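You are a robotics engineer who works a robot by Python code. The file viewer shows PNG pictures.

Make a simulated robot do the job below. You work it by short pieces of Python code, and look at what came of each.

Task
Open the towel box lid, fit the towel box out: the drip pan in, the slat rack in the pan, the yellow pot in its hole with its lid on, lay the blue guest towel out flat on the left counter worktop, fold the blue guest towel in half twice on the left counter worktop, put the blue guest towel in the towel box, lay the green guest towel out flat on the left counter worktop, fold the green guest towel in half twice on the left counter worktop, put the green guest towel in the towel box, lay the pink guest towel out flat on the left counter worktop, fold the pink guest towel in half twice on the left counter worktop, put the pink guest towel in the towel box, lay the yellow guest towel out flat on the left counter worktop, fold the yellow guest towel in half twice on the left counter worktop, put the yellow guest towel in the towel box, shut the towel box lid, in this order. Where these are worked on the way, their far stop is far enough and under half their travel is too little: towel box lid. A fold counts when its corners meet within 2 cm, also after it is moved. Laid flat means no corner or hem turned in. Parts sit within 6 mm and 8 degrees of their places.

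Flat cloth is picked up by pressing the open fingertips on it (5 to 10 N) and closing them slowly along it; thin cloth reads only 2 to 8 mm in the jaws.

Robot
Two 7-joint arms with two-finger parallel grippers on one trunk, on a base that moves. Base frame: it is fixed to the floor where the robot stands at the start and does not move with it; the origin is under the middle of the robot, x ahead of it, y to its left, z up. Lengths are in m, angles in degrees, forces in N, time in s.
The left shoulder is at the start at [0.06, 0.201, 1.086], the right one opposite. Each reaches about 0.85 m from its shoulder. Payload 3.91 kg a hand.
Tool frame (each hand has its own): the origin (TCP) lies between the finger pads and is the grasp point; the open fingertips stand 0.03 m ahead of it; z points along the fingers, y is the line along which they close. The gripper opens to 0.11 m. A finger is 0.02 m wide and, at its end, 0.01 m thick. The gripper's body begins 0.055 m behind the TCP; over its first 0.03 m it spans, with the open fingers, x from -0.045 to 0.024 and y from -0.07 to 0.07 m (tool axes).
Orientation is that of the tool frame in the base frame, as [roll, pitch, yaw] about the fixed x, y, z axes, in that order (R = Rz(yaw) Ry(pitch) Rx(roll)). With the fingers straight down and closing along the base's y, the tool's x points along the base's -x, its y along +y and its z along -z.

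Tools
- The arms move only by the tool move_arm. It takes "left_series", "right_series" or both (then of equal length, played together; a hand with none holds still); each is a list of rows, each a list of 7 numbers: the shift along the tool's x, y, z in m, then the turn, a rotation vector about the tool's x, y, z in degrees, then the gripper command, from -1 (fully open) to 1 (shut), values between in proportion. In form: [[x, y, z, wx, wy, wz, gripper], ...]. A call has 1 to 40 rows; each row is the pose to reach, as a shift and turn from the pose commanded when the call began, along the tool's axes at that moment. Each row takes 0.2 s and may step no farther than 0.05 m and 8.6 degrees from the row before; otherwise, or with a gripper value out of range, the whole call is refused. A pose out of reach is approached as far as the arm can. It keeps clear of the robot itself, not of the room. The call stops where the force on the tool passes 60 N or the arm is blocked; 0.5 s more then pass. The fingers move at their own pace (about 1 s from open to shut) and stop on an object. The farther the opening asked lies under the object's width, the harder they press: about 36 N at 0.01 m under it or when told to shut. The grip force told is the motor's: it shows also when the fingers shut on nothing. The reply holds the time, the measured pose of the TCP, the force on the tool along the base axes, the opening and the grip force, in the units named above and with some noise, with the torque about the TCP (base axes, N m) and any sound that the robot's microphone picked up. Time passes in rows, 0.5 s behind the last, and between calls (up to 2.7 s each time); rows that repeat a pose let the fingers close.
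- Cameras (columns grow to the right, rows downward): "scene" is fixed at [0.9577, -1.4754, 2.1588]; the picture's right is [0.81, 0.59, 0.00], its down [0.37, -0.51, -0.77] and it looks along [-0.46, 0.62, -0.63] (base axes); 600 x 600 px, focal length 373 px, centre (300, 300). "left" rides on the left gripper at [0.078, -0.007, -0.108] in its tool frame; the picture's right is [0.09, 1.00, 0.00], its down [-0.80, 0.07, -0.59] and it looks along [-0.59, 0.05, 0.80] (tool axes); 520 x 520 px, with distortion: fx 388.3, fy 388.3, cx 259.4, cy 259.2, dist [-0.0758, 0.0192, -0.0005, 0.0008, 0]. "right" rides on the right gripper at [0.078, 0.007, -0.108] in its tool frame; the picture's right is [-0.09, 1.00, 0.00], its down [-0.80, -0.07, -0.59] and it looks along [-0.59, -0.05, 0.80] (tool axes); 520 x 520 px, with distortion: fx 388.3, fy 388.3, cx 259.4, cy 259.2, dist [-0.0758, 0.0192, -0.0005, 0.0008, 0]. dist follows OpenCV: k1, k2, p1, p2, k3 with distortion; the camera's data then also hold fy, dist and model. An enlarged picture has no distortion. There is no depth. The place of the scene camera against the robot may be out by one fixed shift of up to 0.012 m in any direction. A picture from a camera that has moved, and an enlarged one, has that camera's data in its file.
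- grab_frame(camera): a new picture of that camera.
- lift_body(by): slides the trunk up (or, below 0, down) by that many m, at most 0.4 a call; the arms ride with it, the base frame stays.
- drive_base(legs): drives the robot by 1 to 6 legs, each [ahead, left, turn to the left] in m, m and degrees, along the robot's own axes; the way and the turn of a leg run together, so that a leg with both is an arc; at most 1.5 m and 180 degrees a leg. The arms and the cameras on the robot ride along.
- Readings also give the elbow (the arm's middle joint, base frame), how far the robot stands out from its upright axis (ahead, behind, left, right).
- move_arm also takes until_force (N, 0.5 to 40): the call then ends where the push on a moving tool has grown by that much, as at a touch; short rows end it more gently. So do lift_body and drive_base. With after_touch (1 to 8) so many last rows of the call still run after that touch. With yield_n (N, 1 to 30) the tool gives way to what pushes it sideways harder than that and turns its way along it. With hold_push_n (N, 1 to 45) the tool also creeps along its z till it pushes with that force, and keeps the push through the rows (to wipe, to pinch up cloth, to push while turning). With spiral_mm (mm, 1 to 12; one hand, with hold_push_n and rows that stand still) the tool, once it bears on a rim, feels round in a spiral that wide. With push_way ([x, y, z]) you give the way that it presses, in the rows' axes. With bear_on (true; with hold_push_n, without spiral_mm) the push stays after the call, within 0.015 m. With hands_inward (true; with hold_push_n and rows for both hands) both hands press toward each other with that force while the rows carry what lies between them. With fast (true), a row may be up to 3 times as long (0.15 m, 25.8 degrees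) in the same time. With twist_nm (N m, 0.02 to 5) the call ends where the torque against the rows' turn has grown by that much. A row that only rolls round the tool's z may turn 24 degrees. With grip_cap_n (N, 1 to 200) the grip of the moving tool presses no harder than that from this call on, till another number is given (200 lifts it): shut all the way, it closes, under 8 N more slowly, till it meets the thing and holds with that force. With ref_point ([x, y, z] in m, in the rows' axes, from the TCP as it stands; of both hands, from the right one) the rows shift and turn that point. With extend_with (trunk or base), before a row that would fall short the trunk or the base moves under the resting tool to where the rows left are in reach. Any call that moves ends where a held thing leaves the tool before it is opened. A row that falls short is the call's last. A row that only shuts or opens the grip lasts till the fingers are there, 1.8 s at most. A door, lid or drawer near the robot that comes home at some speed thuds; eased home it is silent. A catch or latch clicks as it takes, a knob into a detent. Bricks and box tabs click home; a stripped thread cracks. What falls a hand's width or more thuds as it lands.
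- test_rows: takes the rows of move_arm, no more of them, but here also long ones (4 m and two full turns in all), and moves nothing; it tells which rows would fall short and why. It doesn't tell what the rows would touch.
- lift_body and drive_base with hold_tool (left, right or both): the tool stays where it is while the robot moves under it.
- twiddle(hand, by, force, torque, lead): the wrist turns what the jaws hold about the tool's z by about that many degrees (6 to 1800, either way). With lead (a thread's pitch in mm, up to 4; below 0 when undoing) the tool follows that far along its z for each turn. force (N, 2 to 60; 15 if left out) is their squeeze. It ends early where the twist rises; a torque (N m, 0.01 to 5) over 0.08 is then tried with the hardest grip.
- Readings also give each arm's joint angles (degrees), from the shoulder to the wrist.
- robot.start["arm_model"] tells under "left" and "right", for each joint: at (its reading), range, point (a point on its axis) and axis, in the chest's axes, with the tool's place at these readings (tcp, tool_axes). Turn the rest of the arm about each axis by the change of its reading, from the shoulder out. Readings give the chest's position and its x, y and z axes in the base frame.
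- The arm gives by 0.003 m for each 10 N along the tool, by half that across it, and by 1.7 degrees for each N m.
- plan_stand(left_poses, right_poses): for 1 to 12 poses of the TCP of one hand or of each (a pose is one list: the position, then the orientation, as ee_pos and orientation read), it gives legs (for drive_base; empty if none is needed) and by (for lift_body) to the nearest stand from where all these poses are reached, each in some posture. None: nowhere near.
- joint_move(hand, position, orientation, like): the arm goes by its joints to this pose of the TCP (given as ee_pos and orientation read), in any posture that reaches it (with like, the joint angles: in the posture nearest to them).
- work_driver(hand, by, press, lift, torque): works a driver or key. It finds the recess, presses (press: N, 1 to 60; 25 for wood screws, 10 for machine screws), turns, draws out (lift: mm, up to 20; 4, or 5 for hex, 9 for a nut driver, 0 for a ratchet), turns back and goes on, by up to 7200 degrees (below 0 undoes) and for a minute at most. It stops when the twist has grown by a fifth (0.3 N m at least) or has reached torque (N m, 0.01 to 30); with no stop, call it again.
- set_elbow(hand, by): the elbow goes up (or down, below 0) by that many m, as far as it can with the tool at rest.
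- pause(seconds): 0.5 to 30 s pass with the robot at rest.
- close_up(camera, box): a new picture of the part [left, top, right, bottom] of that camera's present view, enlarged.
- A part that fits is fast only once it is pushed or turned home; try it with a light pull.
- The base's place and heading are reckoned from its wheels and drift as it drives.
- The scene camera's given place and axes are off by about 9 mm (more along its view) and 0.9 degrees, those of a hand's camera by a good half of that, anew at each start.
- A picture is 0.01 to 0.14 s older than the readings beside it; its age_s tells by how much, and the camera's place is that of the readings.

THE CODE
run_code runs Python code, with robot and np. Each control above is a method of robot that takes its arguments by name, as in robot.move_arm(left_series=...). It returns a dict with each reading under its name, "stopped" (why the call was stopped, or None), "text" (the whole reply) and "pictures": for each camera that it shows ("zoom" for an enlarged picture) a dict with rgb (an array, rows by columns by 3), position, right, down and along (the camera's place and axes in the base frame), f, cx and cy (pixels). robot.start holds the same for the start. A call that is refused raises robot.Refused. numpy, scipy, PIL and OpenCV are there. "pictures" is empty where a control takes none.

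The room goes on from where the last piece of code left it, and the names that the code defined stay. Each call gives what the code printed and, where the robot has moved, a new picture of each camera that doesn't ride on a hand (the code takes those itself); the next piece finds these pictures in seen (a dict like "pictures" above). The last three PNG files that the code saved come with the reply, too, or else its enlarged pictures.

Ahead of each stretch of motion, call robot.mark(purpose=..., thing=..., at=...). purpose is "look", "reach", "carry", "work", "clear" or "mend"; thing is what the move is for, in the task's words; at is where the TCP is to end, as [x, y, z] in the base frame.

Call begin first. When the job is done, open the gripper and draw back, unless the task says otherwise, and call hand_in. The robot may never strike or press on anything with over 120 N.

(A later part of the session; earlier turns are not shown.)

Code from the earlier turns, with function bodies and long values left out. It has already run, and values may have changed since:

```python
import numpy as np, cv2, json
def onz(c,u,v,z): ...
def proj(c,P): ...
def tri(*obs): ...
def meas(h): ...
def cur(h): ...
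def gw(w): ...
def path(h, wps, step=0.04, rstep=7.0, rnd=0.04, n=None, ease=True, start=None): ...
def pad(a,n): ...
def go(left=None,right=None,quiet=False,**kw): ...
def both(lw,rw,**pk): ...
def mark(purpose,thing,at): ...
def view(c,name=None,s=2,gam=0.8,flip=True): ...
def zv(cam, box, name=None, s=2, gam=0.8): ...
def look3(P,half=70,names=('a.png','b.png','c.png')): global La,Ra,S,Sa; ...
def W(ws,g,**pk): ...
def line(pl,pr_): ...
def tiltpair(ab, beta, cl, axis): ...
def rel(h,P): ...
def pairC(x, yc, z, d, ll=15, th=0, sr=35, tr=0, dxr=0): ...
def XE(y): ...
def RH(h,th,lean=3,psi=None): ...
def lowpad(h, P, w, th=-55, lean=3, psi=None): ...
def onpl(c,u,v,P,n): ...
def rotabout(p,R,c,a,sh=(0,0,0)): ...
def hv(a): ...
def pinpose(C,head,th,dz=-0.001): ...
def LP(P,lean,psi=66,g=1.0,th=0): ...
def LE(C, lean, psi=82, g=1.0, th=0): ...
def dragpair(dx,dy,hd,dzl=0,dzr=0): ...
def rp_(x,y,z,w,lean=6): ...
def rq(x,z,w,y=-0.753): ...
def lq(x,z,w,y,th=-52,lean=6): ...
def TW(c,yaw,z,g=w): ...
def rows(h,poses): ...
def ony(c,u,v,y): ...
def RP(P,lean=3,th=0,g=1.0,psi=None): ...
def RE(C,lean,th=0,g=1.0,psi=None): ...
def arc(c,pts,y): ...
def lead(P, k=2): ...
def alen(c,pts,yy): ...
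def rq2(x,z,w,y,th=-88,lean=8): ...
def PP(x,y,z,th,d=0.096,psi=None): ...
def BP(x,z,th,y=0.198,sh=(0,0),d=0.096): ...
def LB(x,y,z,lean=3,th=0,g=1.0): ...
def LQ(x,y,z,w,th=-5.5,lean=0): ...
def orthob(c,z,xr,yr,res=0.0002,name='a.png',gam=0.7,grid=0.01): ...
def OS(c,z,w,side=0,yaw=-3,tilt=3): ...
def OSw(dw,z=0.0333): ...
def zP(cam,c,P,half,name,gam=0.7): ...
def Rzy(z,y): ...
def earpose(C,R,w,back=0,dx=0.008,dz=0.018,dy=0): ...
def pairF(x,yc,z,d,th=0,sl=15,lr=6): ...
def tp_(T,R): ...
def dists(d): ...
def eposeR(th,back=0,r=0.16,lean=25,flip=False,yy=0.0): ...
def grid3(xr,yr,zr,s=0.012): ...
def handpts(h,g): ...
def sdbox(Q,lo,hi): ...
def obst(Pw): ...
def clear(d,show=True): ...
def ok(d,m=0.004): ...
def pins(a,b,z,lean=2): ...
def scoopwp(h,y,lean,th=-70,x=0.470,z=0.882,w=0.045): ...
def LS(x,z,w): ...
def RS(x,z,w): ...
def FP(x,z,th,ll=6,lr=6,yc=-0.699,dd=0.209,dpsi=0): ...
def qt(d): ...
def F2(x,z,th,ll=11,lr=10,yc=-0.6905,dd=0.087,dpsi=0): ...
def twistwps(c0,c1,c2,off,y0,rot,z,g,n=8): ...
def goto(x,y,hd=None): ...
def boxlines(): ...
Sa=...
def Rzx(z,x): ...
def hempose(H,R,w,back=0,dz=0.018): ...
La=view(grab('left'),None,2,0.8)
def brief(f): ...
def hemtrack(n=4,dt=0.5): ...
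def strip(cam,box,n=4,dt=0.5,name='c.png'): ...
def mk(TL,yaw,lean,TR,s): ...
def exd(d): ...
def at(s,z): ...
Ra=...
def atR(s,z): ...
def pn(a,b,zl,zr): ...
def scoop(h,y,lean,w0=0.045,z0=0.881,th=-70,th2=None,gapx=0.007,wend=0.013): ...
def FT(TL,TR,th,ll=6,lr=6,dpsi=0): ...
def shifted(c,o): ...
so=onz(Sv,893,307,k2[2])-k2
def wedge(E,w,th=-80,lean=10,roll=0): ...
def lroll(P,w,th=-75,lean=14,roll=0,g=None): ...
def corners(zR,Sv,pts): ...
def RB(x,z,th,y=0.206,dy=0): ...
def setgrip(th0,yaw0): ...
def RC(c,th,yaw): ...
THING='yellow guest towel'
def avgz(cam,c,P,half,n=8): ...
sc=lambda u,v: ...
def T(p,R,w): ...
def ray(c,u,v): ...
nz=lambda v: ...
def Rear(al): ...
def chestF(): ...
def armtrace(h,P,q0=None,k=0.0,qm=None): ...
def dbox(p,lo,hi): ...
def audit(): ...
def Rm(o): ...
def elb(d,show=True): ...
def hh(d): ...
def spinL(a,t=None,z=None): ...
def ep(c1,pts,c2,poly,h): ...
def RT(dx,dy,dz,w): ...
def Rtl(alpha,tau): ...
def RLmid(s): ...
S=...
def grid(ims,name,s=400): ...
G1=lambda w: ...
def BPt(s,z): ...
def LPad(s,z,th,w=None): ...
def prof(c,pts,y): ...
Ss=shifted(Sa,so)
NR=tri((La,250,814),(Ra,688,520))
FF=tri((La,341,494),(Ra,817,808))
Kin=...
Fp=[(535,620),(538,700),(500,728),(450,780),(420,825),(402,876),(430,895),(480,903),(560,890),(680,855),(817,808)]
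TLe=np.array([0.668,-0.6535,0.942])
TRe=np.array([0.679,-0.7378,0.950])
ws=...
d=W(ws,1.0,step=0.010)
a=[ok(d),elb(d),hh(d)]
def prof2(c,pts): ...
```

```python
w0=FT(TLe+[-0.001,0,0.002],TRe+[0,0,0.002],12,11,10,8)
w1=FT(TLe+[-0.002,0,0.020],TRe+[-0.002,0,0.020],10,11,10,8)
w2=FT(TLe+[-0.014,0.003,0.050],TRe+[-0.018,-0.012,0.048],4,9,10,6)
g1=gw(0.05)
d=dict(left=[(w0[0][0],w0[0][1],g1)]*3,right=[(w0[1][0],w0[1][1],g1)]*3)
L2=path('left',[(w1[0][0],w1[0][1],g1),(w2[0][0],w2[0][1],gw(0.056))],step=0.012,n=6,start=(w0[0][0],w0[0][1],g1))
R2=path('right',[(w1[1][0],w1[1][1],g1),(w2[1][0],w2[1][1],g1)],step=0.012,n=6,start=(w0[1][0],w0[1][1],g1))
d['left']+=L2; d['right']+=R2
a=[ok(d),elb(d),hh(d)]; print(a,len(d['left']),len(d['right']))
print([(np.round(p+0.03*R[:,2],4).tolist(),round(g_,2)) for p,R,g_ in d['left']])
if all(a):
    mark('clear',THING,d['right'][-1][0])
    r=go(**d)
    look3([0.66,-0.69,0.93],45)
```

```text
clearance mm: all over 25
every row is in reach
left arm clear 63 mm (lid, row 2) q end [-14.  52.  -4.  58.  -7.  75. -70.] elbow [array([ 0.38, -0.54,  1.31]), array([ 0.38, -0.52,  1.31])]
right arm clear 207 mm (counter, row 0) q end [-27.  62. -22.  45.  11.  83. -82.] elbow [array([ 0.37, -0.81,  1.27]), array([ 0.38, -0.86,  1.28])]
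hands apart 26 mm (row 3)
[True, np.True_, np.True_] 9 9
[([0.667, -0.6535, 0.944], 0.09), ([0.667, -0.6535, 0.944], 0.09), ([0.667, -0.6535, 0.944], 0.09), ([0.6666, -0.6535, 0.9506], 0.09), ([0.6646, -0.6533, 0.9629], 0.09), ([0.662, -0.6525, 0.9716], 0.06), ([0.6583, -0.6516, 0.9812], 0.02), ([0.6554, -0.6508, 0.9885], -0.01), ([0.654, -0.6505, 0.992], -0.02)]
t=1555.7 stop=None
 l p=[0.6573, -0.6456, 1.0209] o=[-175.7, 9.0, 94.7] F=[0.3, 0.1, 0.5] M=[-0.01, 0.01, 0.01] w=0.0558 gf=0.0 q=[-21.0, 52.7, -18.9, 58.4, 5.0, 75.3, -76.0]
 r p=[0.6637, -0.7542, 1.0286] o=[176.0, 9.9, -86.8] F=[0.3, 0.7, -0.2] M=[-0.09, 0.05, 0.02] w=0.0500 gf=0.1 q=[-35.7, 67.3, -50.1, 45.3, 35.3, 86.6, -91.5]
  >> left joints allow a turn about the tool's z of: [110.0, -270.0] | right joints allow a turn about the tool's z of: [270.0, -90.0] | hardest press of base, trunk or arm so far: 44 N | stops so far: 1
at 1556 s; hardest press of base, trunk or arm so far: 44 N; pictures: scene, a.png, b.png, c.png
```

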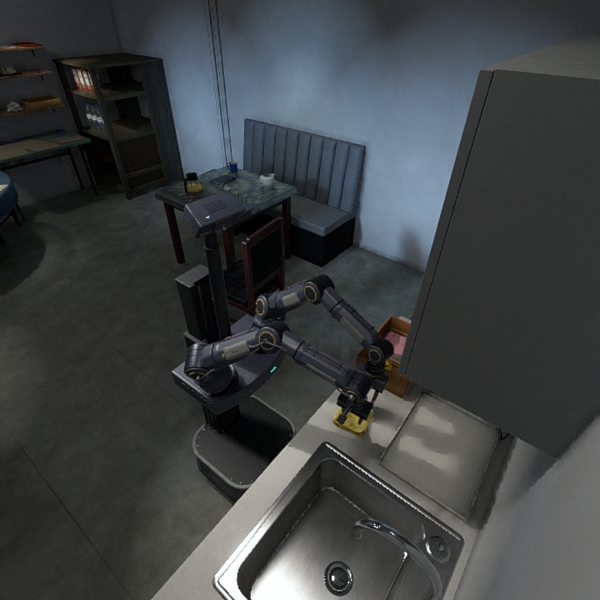

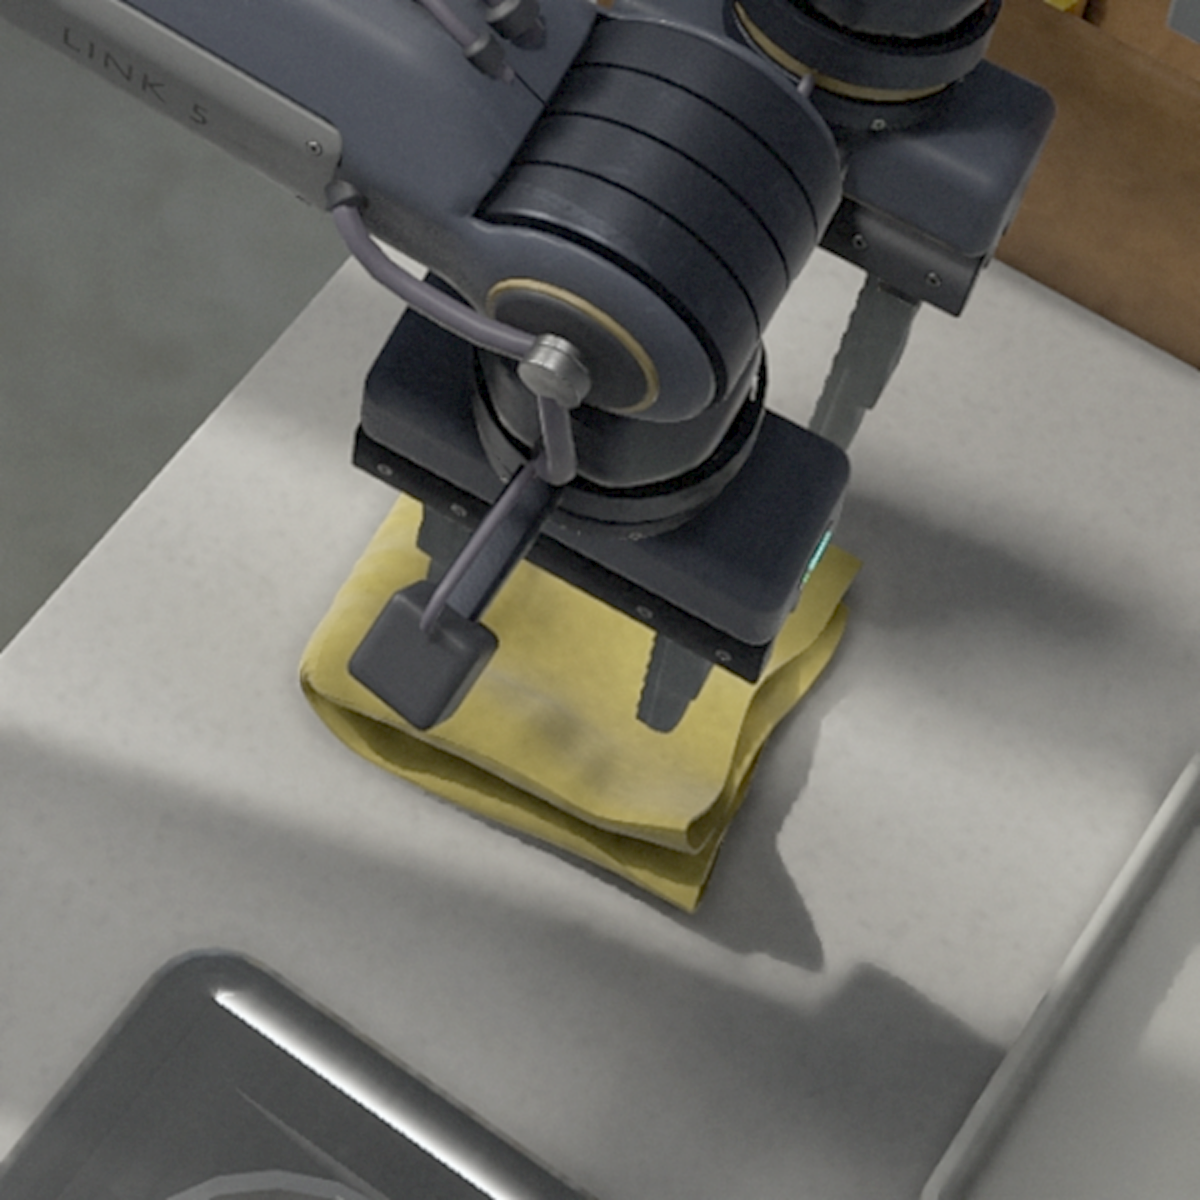

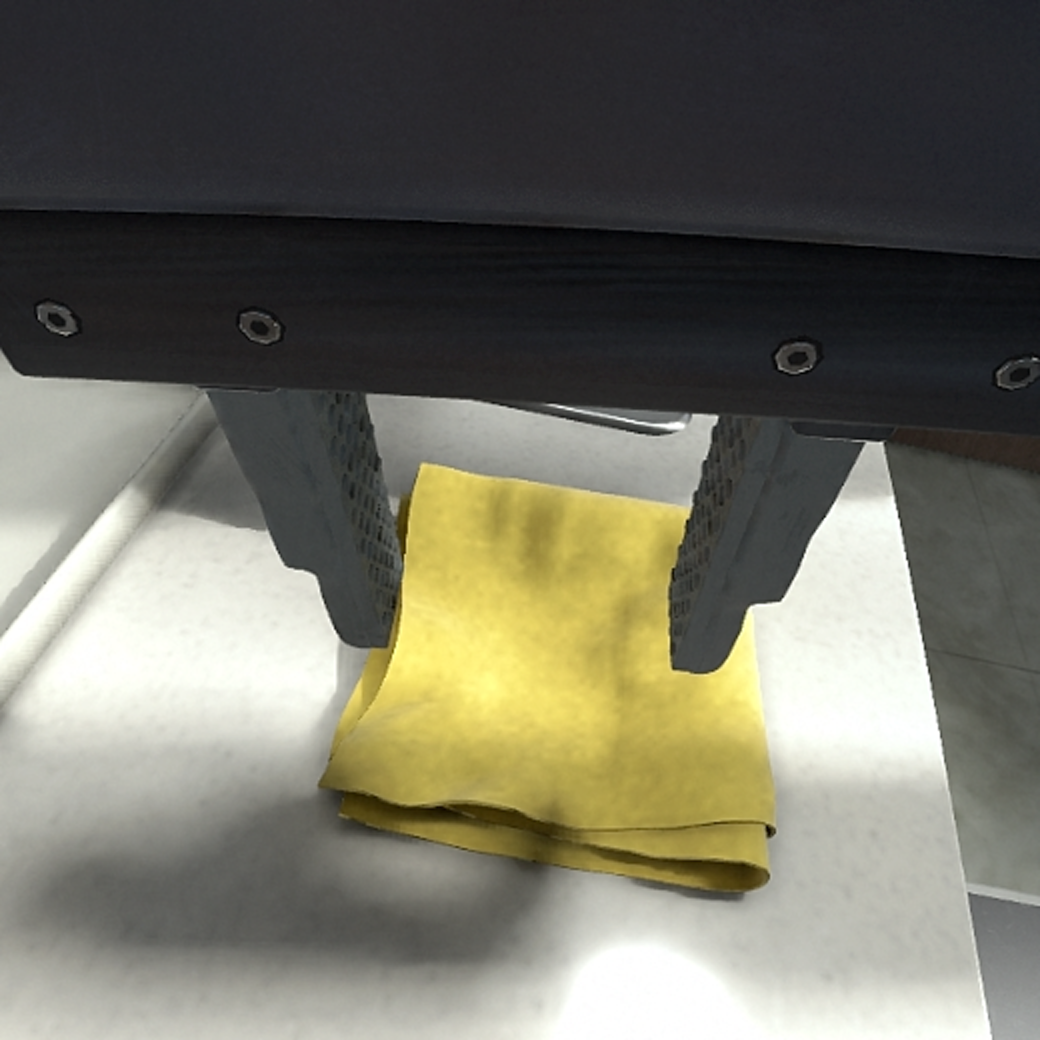

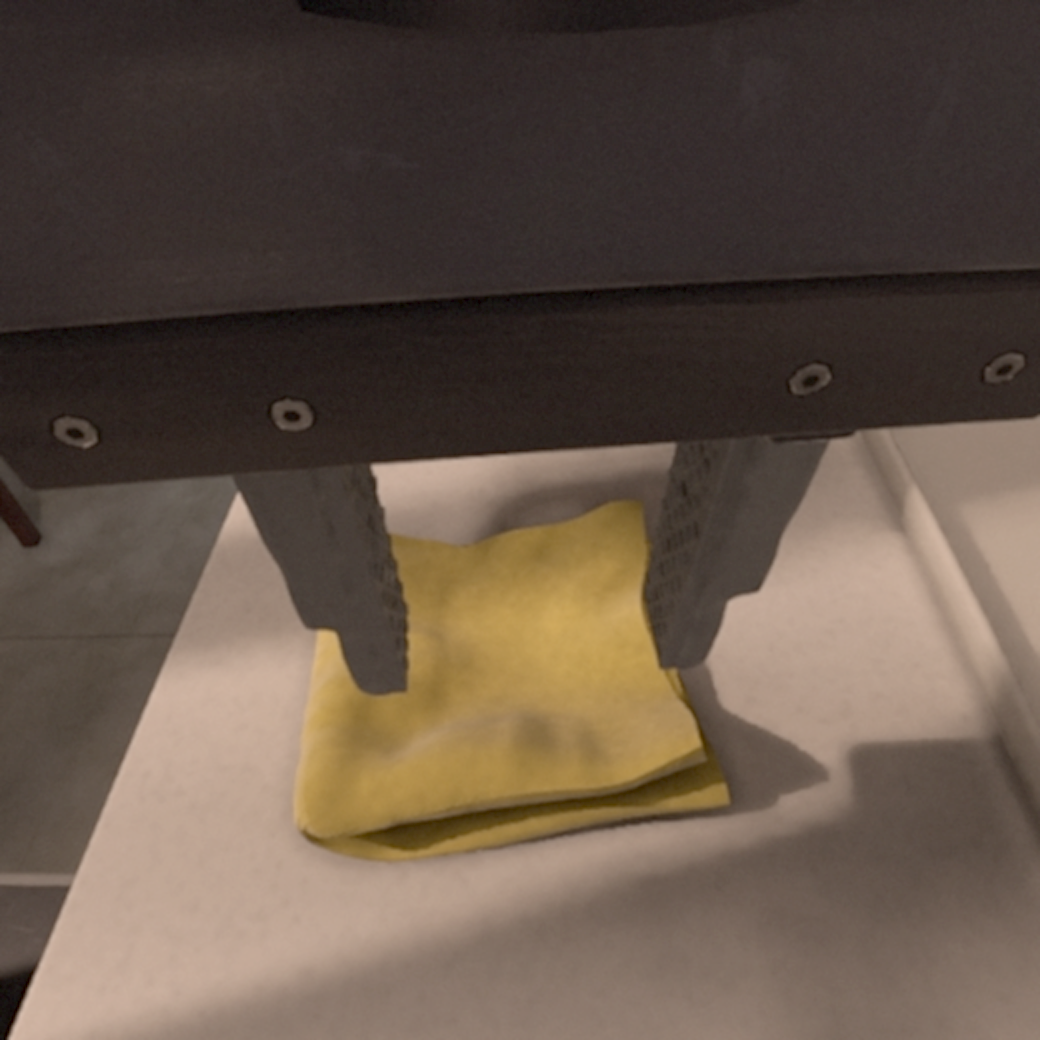

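```python
zL=zv('left',[280,700,440,860],'a.png',2,0.6)
zR=zv('right',[570,460,710,600],'b.png',2,0.6)
z=avgz('scene',S,[0.70,-0.645,0.925],7); Sv=view(z,'c.png',2,0.7,flip=False)
print(type(zL),type(Sv))
Ss=shifted(Sa,so)
print('FL',tri((La,318,785),(Ra,642,503)),tri((La,318,785),(Ss,862,563)))
```

```text
<class 'dict'> <class 'dict'>
FL (array([ 0.7018, -0.6349,  0.9286]), [0.0001, 0.0001]) (array([ 0.7028, -0.6347,  0.9283]), [0.0011, 0.0011])
at 1556 s; hardest press of base, trunk or arm so far: 44 N; pictures: a.png, b.png, c.png
```

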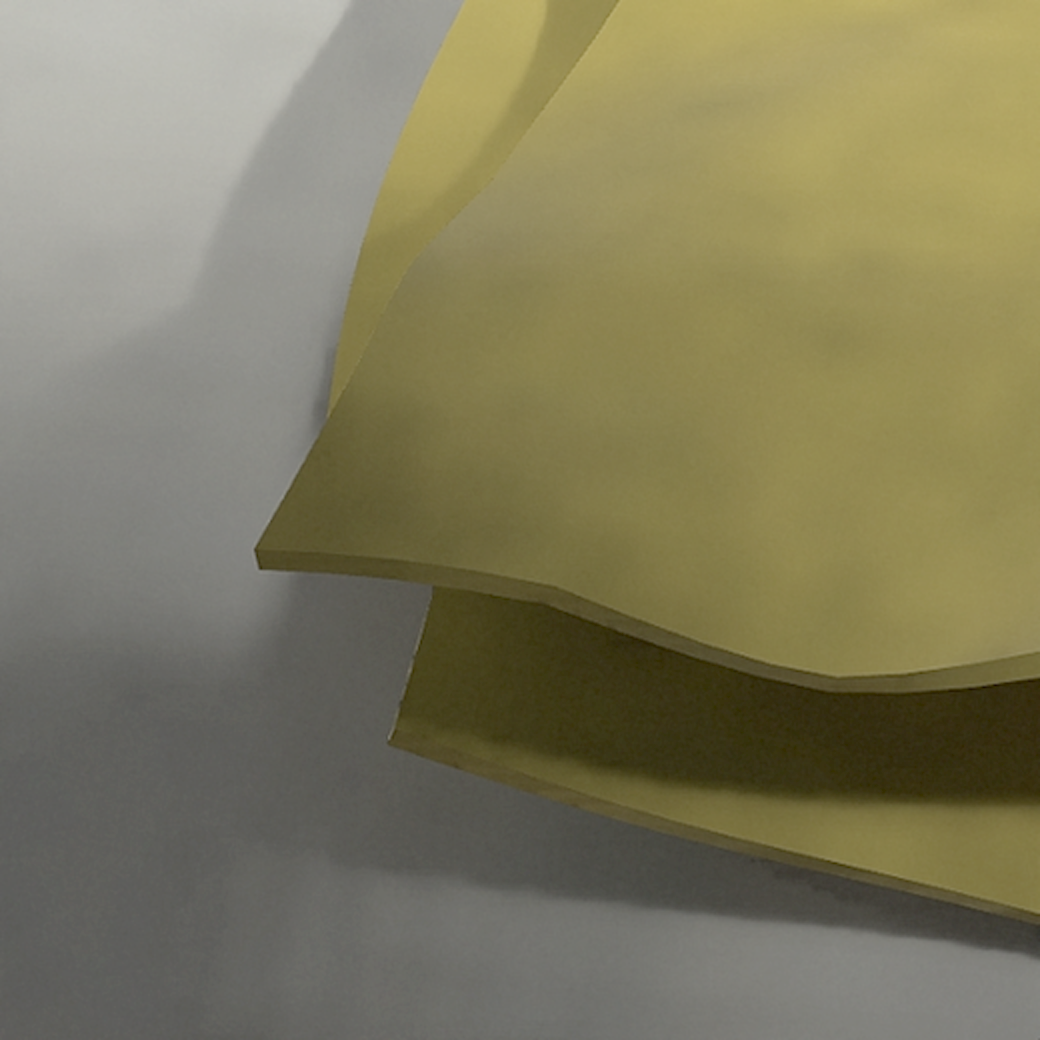

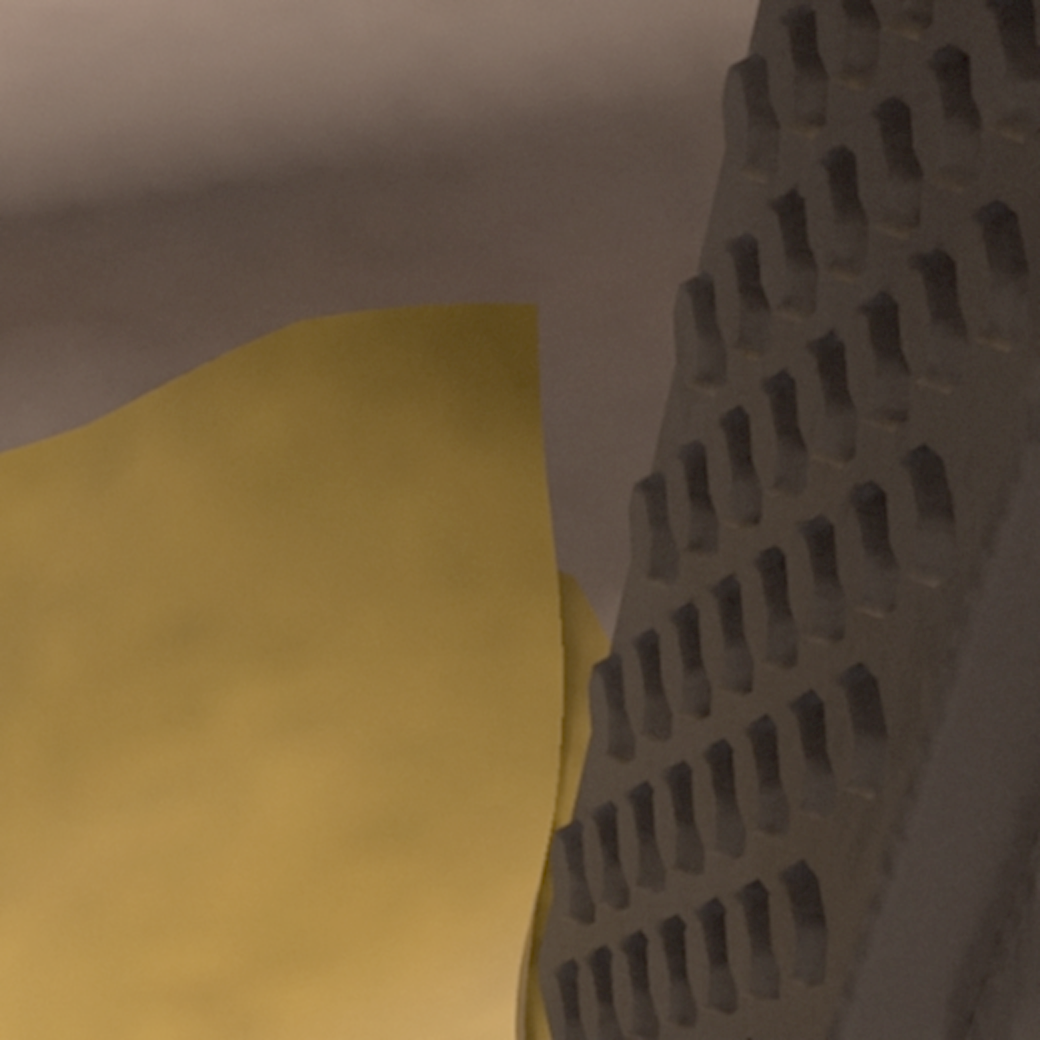

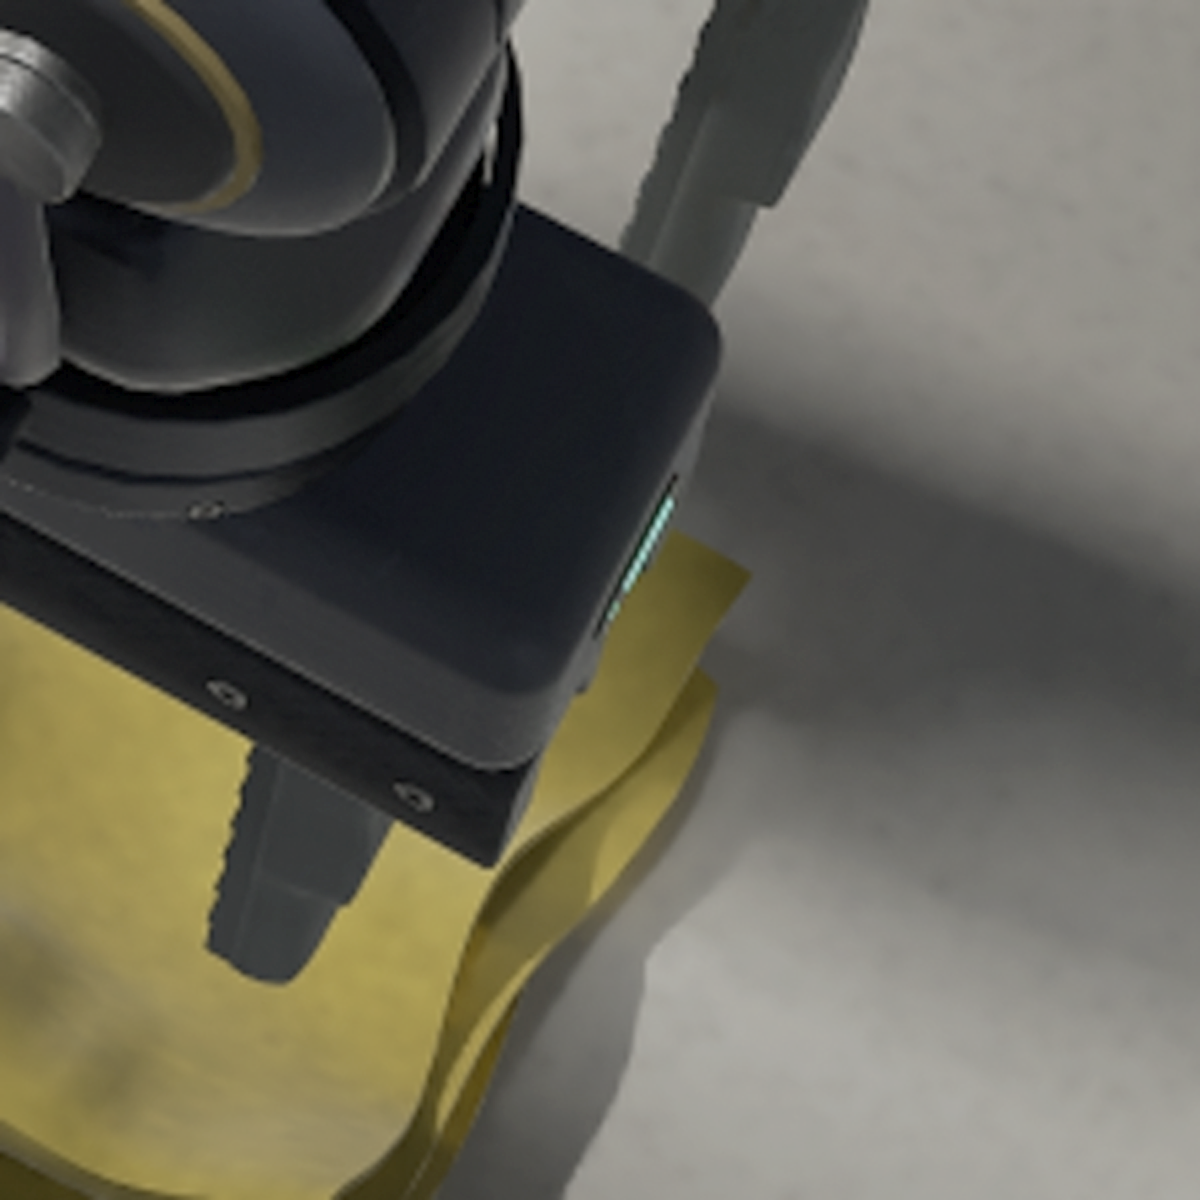

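```python
FLp=tri((zL,257,558),(zR,538,304))[0]
off=np.array([751,574])-np.array(proj(Sv,FLp)); print('FL',FLp,off)
NLp=tri((zR,572,573),(Sv,717-off[0],688-off[1])); print('NL',NLp)
for z in (0.916,0.919,0.922): print('NR',onz(zL,390,742,z).round(4), 'NL', onz(zR,572,573,z).round(4),onz(Sv,717-off[0],688-off[1],z).round(4))
print('F up',tri((La,421,463),(Ra,707,757)),'F low',tri((La,402,498),(Ra,731,804)))
print('nose',onz(La,769,878,0.92).round(4),onz(Ra,300,825,0.925).round(4),onz(La,755,620,0.925).round(4))
```

```text
FL [ 0.7018 -0.6342  0.9298] [75.4241 46.2165]
NL (array([ 0.703 , -0.6418,  0.9174]), [0.0004, 0.0004])
NR [ 0.6973 -0.6337  0.916 ] NL [ 0.703  -0.6399  0.916 ] [ 0.703  -0.6413  0.916 ]
NR [ 0.6966 -0.6325  0.919 ] NL [ 0.7025 -0.6428  0.919 ] [ 0.7036 -0.6433  0.919 ]
NR [ 0.696  -0.6313  0.922 ] NL [ 0.7021 -0.6458  0.922 ] [ 0.7042 -0.6453  0.922 ]
F up (array([ 0.7032, -0.747 ,  0.9414]), [0.0005, 0.0005]) F low (array([ 0.7111, -0.7504,  0.9199]), [0.0005, 0.0005])
nose [ 0.5838 -0.6364  0.92  ] [ 0.5912 -0.7511  0.925 ] [ 0.5848 -0.7179  0.925 ]
at 1556 s; hardest press of base, trunk or arm so far: 44 N; pictures: none, as the robot has not moved
```

```python
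c0=np.array([0.646,-0.692]); c2=np.array([0.605,-0.703])
for off in (np.array([0.0,0.0]),np.array([0.005,0.0])):
    try:
        w=twistwps(c0,(c0+c2)/2,c2,off,-176.5,174.25,0.9122,gw(0.066))
        print([(np.round(p+0.03*R[:,2],3).tolist(),round(np.degrees(np.arctan2(R[1,0],R[0,0])))) for p,R,g_ in w])
    except Exception as e: print('err',e)
g=gw(0.066)
lw=[TW([0.650,-0.660],-112,0.985,g),TW([0.646,-0.688],-166,0.962,g),TW(c0,-176.5,0.942,g),TW(c0,-176.5,0.9165,g)]
rw=[RP([0.60,-0.785,1.005],9,th=-10,g=gw(0.045)),lowpad('right',[0.505,-0.785,0.965],0.04,-38,12),lowpad('right',[0.468,-0.765,0.925],0.036,-66,12),rq2(0.470,0.9045,0.036,-0.75,-80,11)]
d=both(lw,rw,step=0.035)
a=[ok(d,0.002),elb(d),hh(d)]; print(a,len(d['left']))
print([(np.round(p+0.03*R[:,2],3).tolist()) for p,R,g_ in d['left']])
```

```text
[([0.641, -0.693, 0.912], 25), ([0.636, -0.695, 0.912], 47), ([0.631, -0.696, 0.912], 69), ([0.626, -0.697, 0.912], 91), ([0.62, -0.699, 0.912], 112), ([0.615, -0.7, 0.912], 134), ([0.61, -0.702, 0.912], 156), ([0.605, -0.703, 0.912], 178)]
[([0.646, -0.692, 0.912], 25), ([0.639, -0.691, 0.912], 47), ([0.633, -0.692, 0.912], 69), ([0.626, -0.693, 0.912], 91), ([0.619, -0.694, 0.912], 112), ([0.612, -0.696, 0.912], 134), ([0.606, -0.699, 0.912], 156), ([0.6, -0.702, 0.912], 178)]
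clearance mm: l fingers-counter 9 (row 15)
every row is in reach
left arm clear 101 mm (lid, row 0) q end [ -12.   59.   11.   63.  -31.   68. -142.] elbow [array([ 0.4 , -0.56,  1.28]), array([ 0.41, -0.53,  1.27])]
right arm clear 224 mm (counter, row 15) q end [-71.  82. -28. 139.  41. -82. -60.] elbow [array([ 0.35, -0.75,  1.25]), array([ 0.23, -0.64,  1.24])]
hands apart 39 mm (row 0)
[True, np.True_, np.True_] 16
[[0.653, -0.652, 0.991], [0.652, -0.654, 0.989], [0.651, -0.656, 0.987], [0.651, -0.659, 0.985], [0.65, -0.663, 0.982], [0.649, -0.666, 0.98], [0.649, -0.669, 0.978], [0.648, -0.672, 0.975], [0.648, -0.675, 0.973], [0.647, -0.678, 0.97], [0.647, -0.681, 0.967], [0.647, -0.683, 0.964], [0.646, -0.687, 0.959], [0.646, -0.691, 0.946], [0.646, -0.692, 0.928], [0.646, -0.692, 0.916]]
at 1556 s; hardest press of base, trunk or arm so far: 44 N; pictures: scene
```

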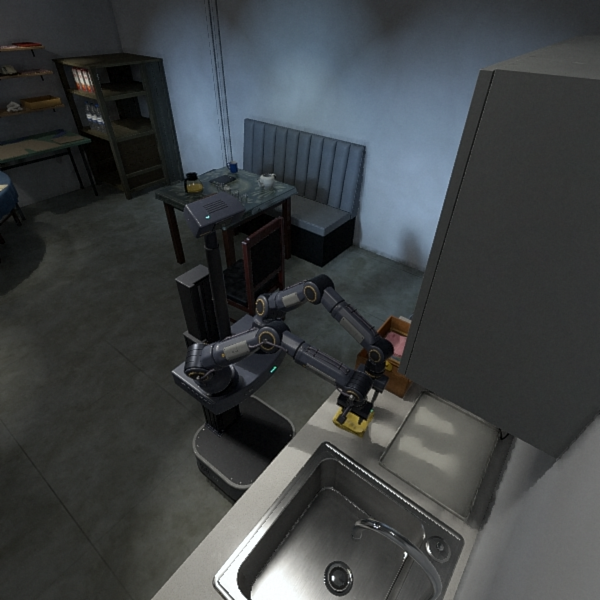

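```python
d['left']=d['left'][:-1]+[TW(c0,-176.5,0.919,g),TW(c0,-176.5,0.9145,g),TW(c0,-176.5,0.9124,g)]
d['right']=pad(d['right'],len(d['left']))
mark('reach',THING,d['left'][-1][0])
r=go(**d)
look3([0.66,-0.69,0.92],35)
```

```text
t=1559.9 stop=None
 l p=[0.6468, -0.692, 0.9445] o=[-179.9, 0.0, 3.5] F=[0.2, -0.7, 5.2] M=[0.06, 0.04, 0.05] w=0.0648 gf=0.1 q=[-19.8, 59.0, -4.3, 63.6, -17.2, 64.6, -148.8]
 r p=[0.4433, -0.7551, 0.9279] o=[-99.7, 2.0, -81.2] F=[1.1, 0.3, -0.6] M=[0.01, -0.01, -0.04] w=0.0353 gf=0.1 q=[-45.3, 73.7, -8.1, 139.6, 32.9, -100.6, -83.4]
  >> left joints allow a turn about the tool's z of: [30.0, -140.0] | right joints allow a turn about the tool's z of: [290.0, -120.0] | hardest press of base, trunk or arm so far: 44 N | stops so far: 1
at 1560 s; hardest press of base, trunk or arm so far: 44 N; pictures: scene, a.png, b.png, c.png
```

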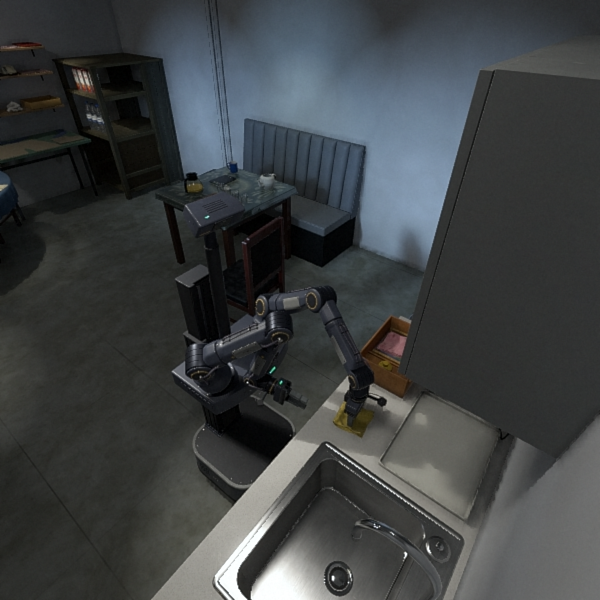

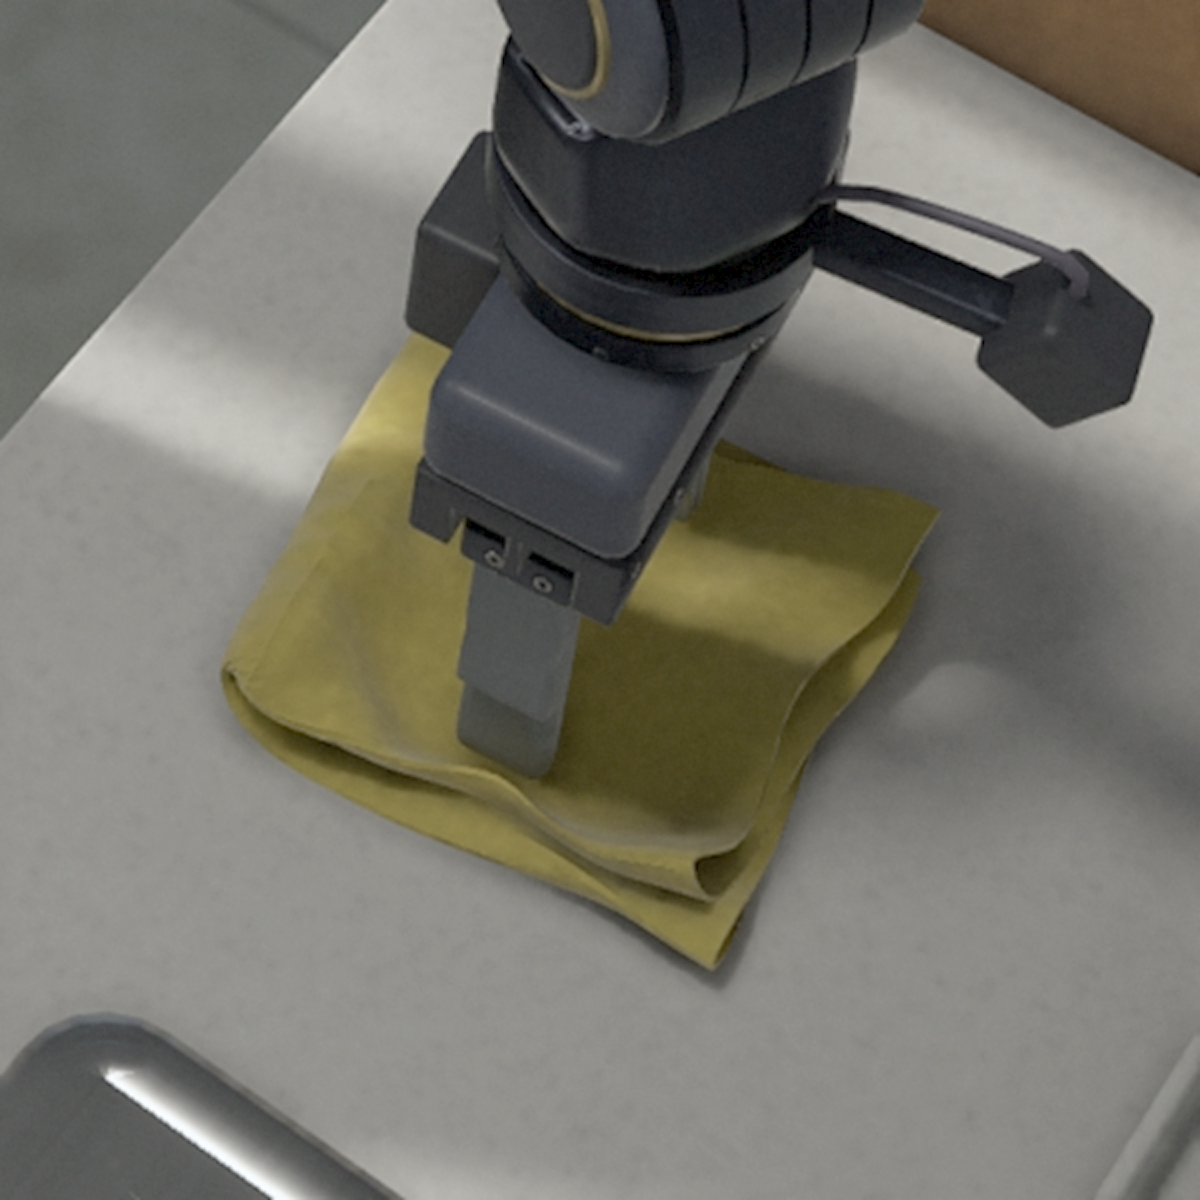

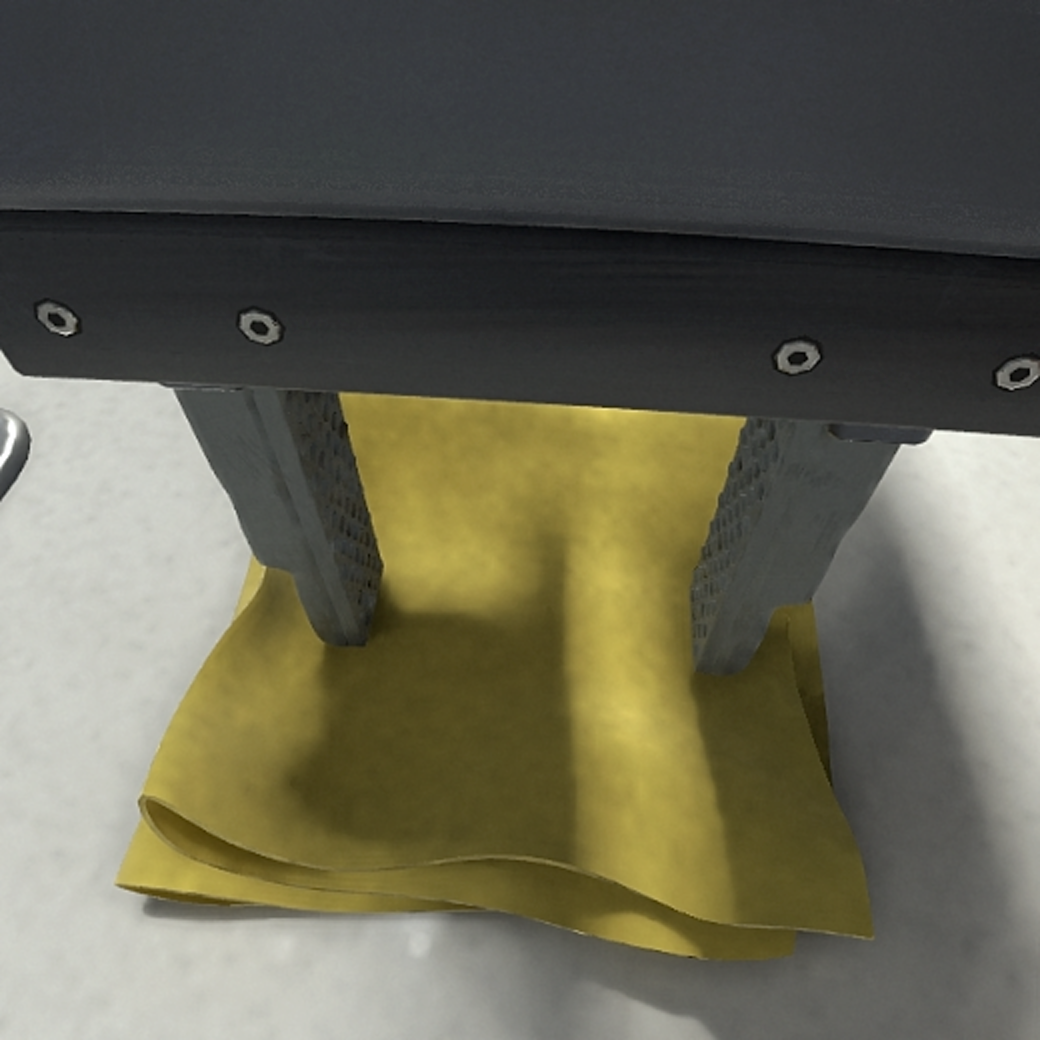

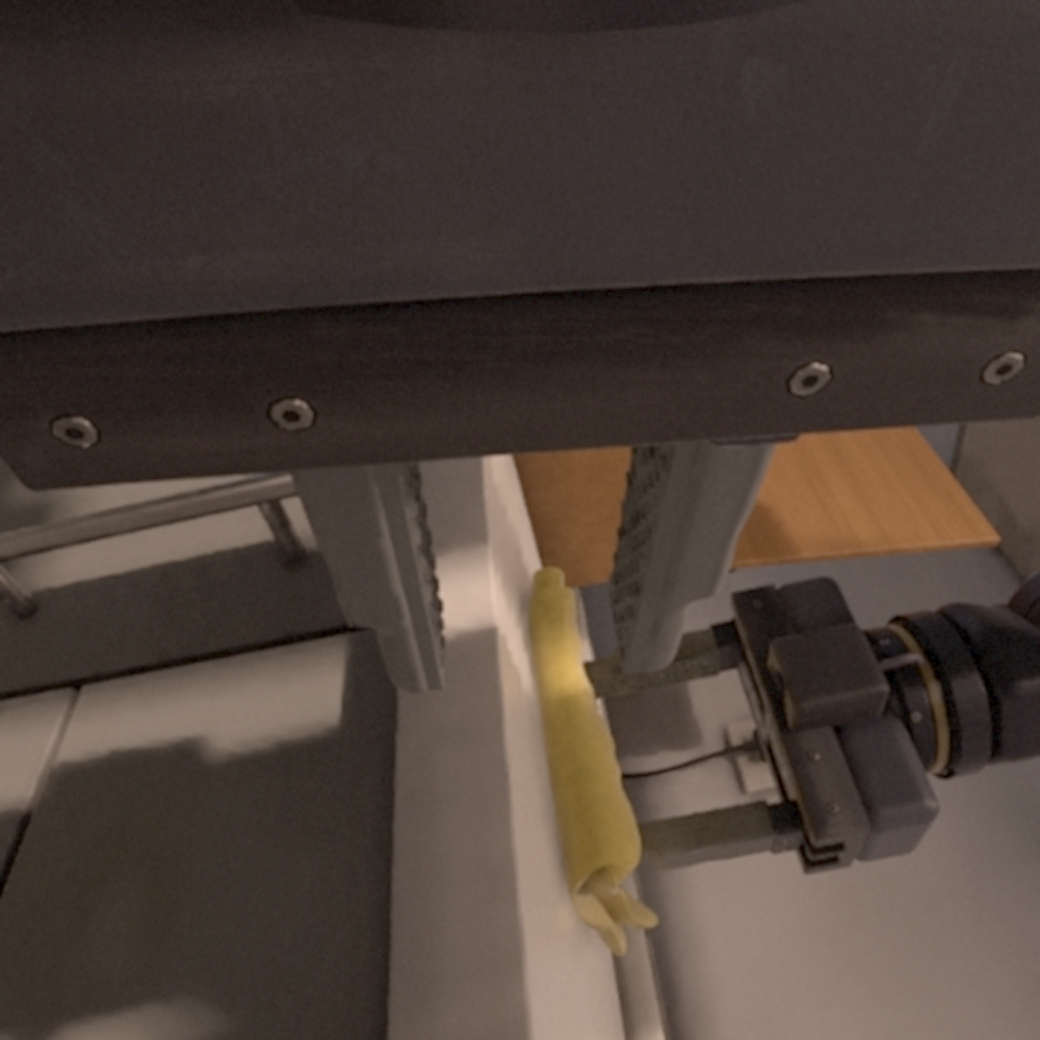

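```python
w=twistwps(c0,(c0+c2)/2,c2,np.array([0.0,0.0]),-176.5,174.25,0.9122,g)
P=path('left',w,step=0.012,rstep=7)
d=dict(left=P)
a=[ok(d,0.002),elb(d),hh(dict(left=P,right=[(*cur('right'),gw(0.036))]*len(P)))]; print(a,len(P))
```

```text
clearance mm: l fingers-counter 5 (row 7)
every row is in reach
left arm clear 173 mm (lid, row 0) q end [-30.  56. -18.  74.  -4.  58.  21.] elbow [array([ 0.34, -0.67,  1.3 ]), array([ 0.36, -0.6 ,  1.31])]
hands apart 101 mm (row 15)
[True, np.True_, np.True_] 27
at 1560 s; hardest press of base, trunk or arm so far: 44 N; pictures: scene
```

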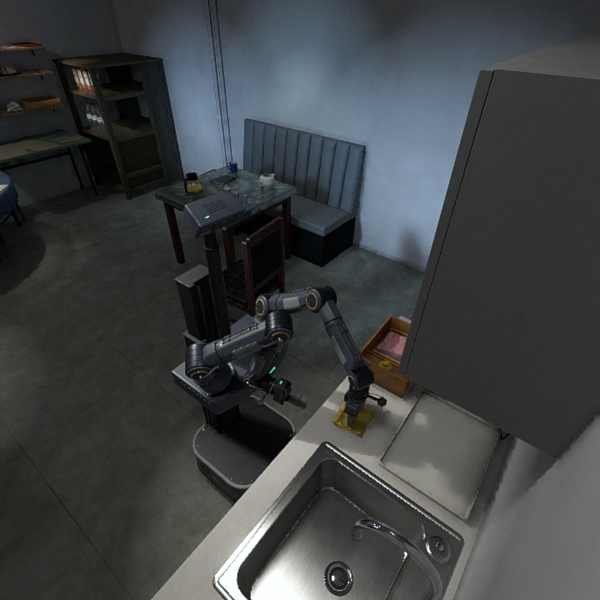

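```python
mark('carry',THING,P[-1][0])
r=go(**d)
look3([0.57,-0.71,0.92],35)
```

```text
t=1565.8 stop=None
 l p=[0.6063, -0.7029, 0.9443] o=[-179.9, -0.2, 177.6] F=[-0.1, 0.4, 5.7] M=[-0.15, 0.07, -0.02] w=0.0648 gf=0.0 q=[-37.9, 58.5, -31.9, 74.1, 9.2, 58.8, 12.7]
  >> left joints allow a turn about the tool's z of: [220.0, 0.0] | hardest press of base, trunk or arm so far: 44 N | stops so far: 1
at 1566 s; hardest press of base, trunk or arm so far: 44 N; pictures: scene, a.png, b.png, c.png
```

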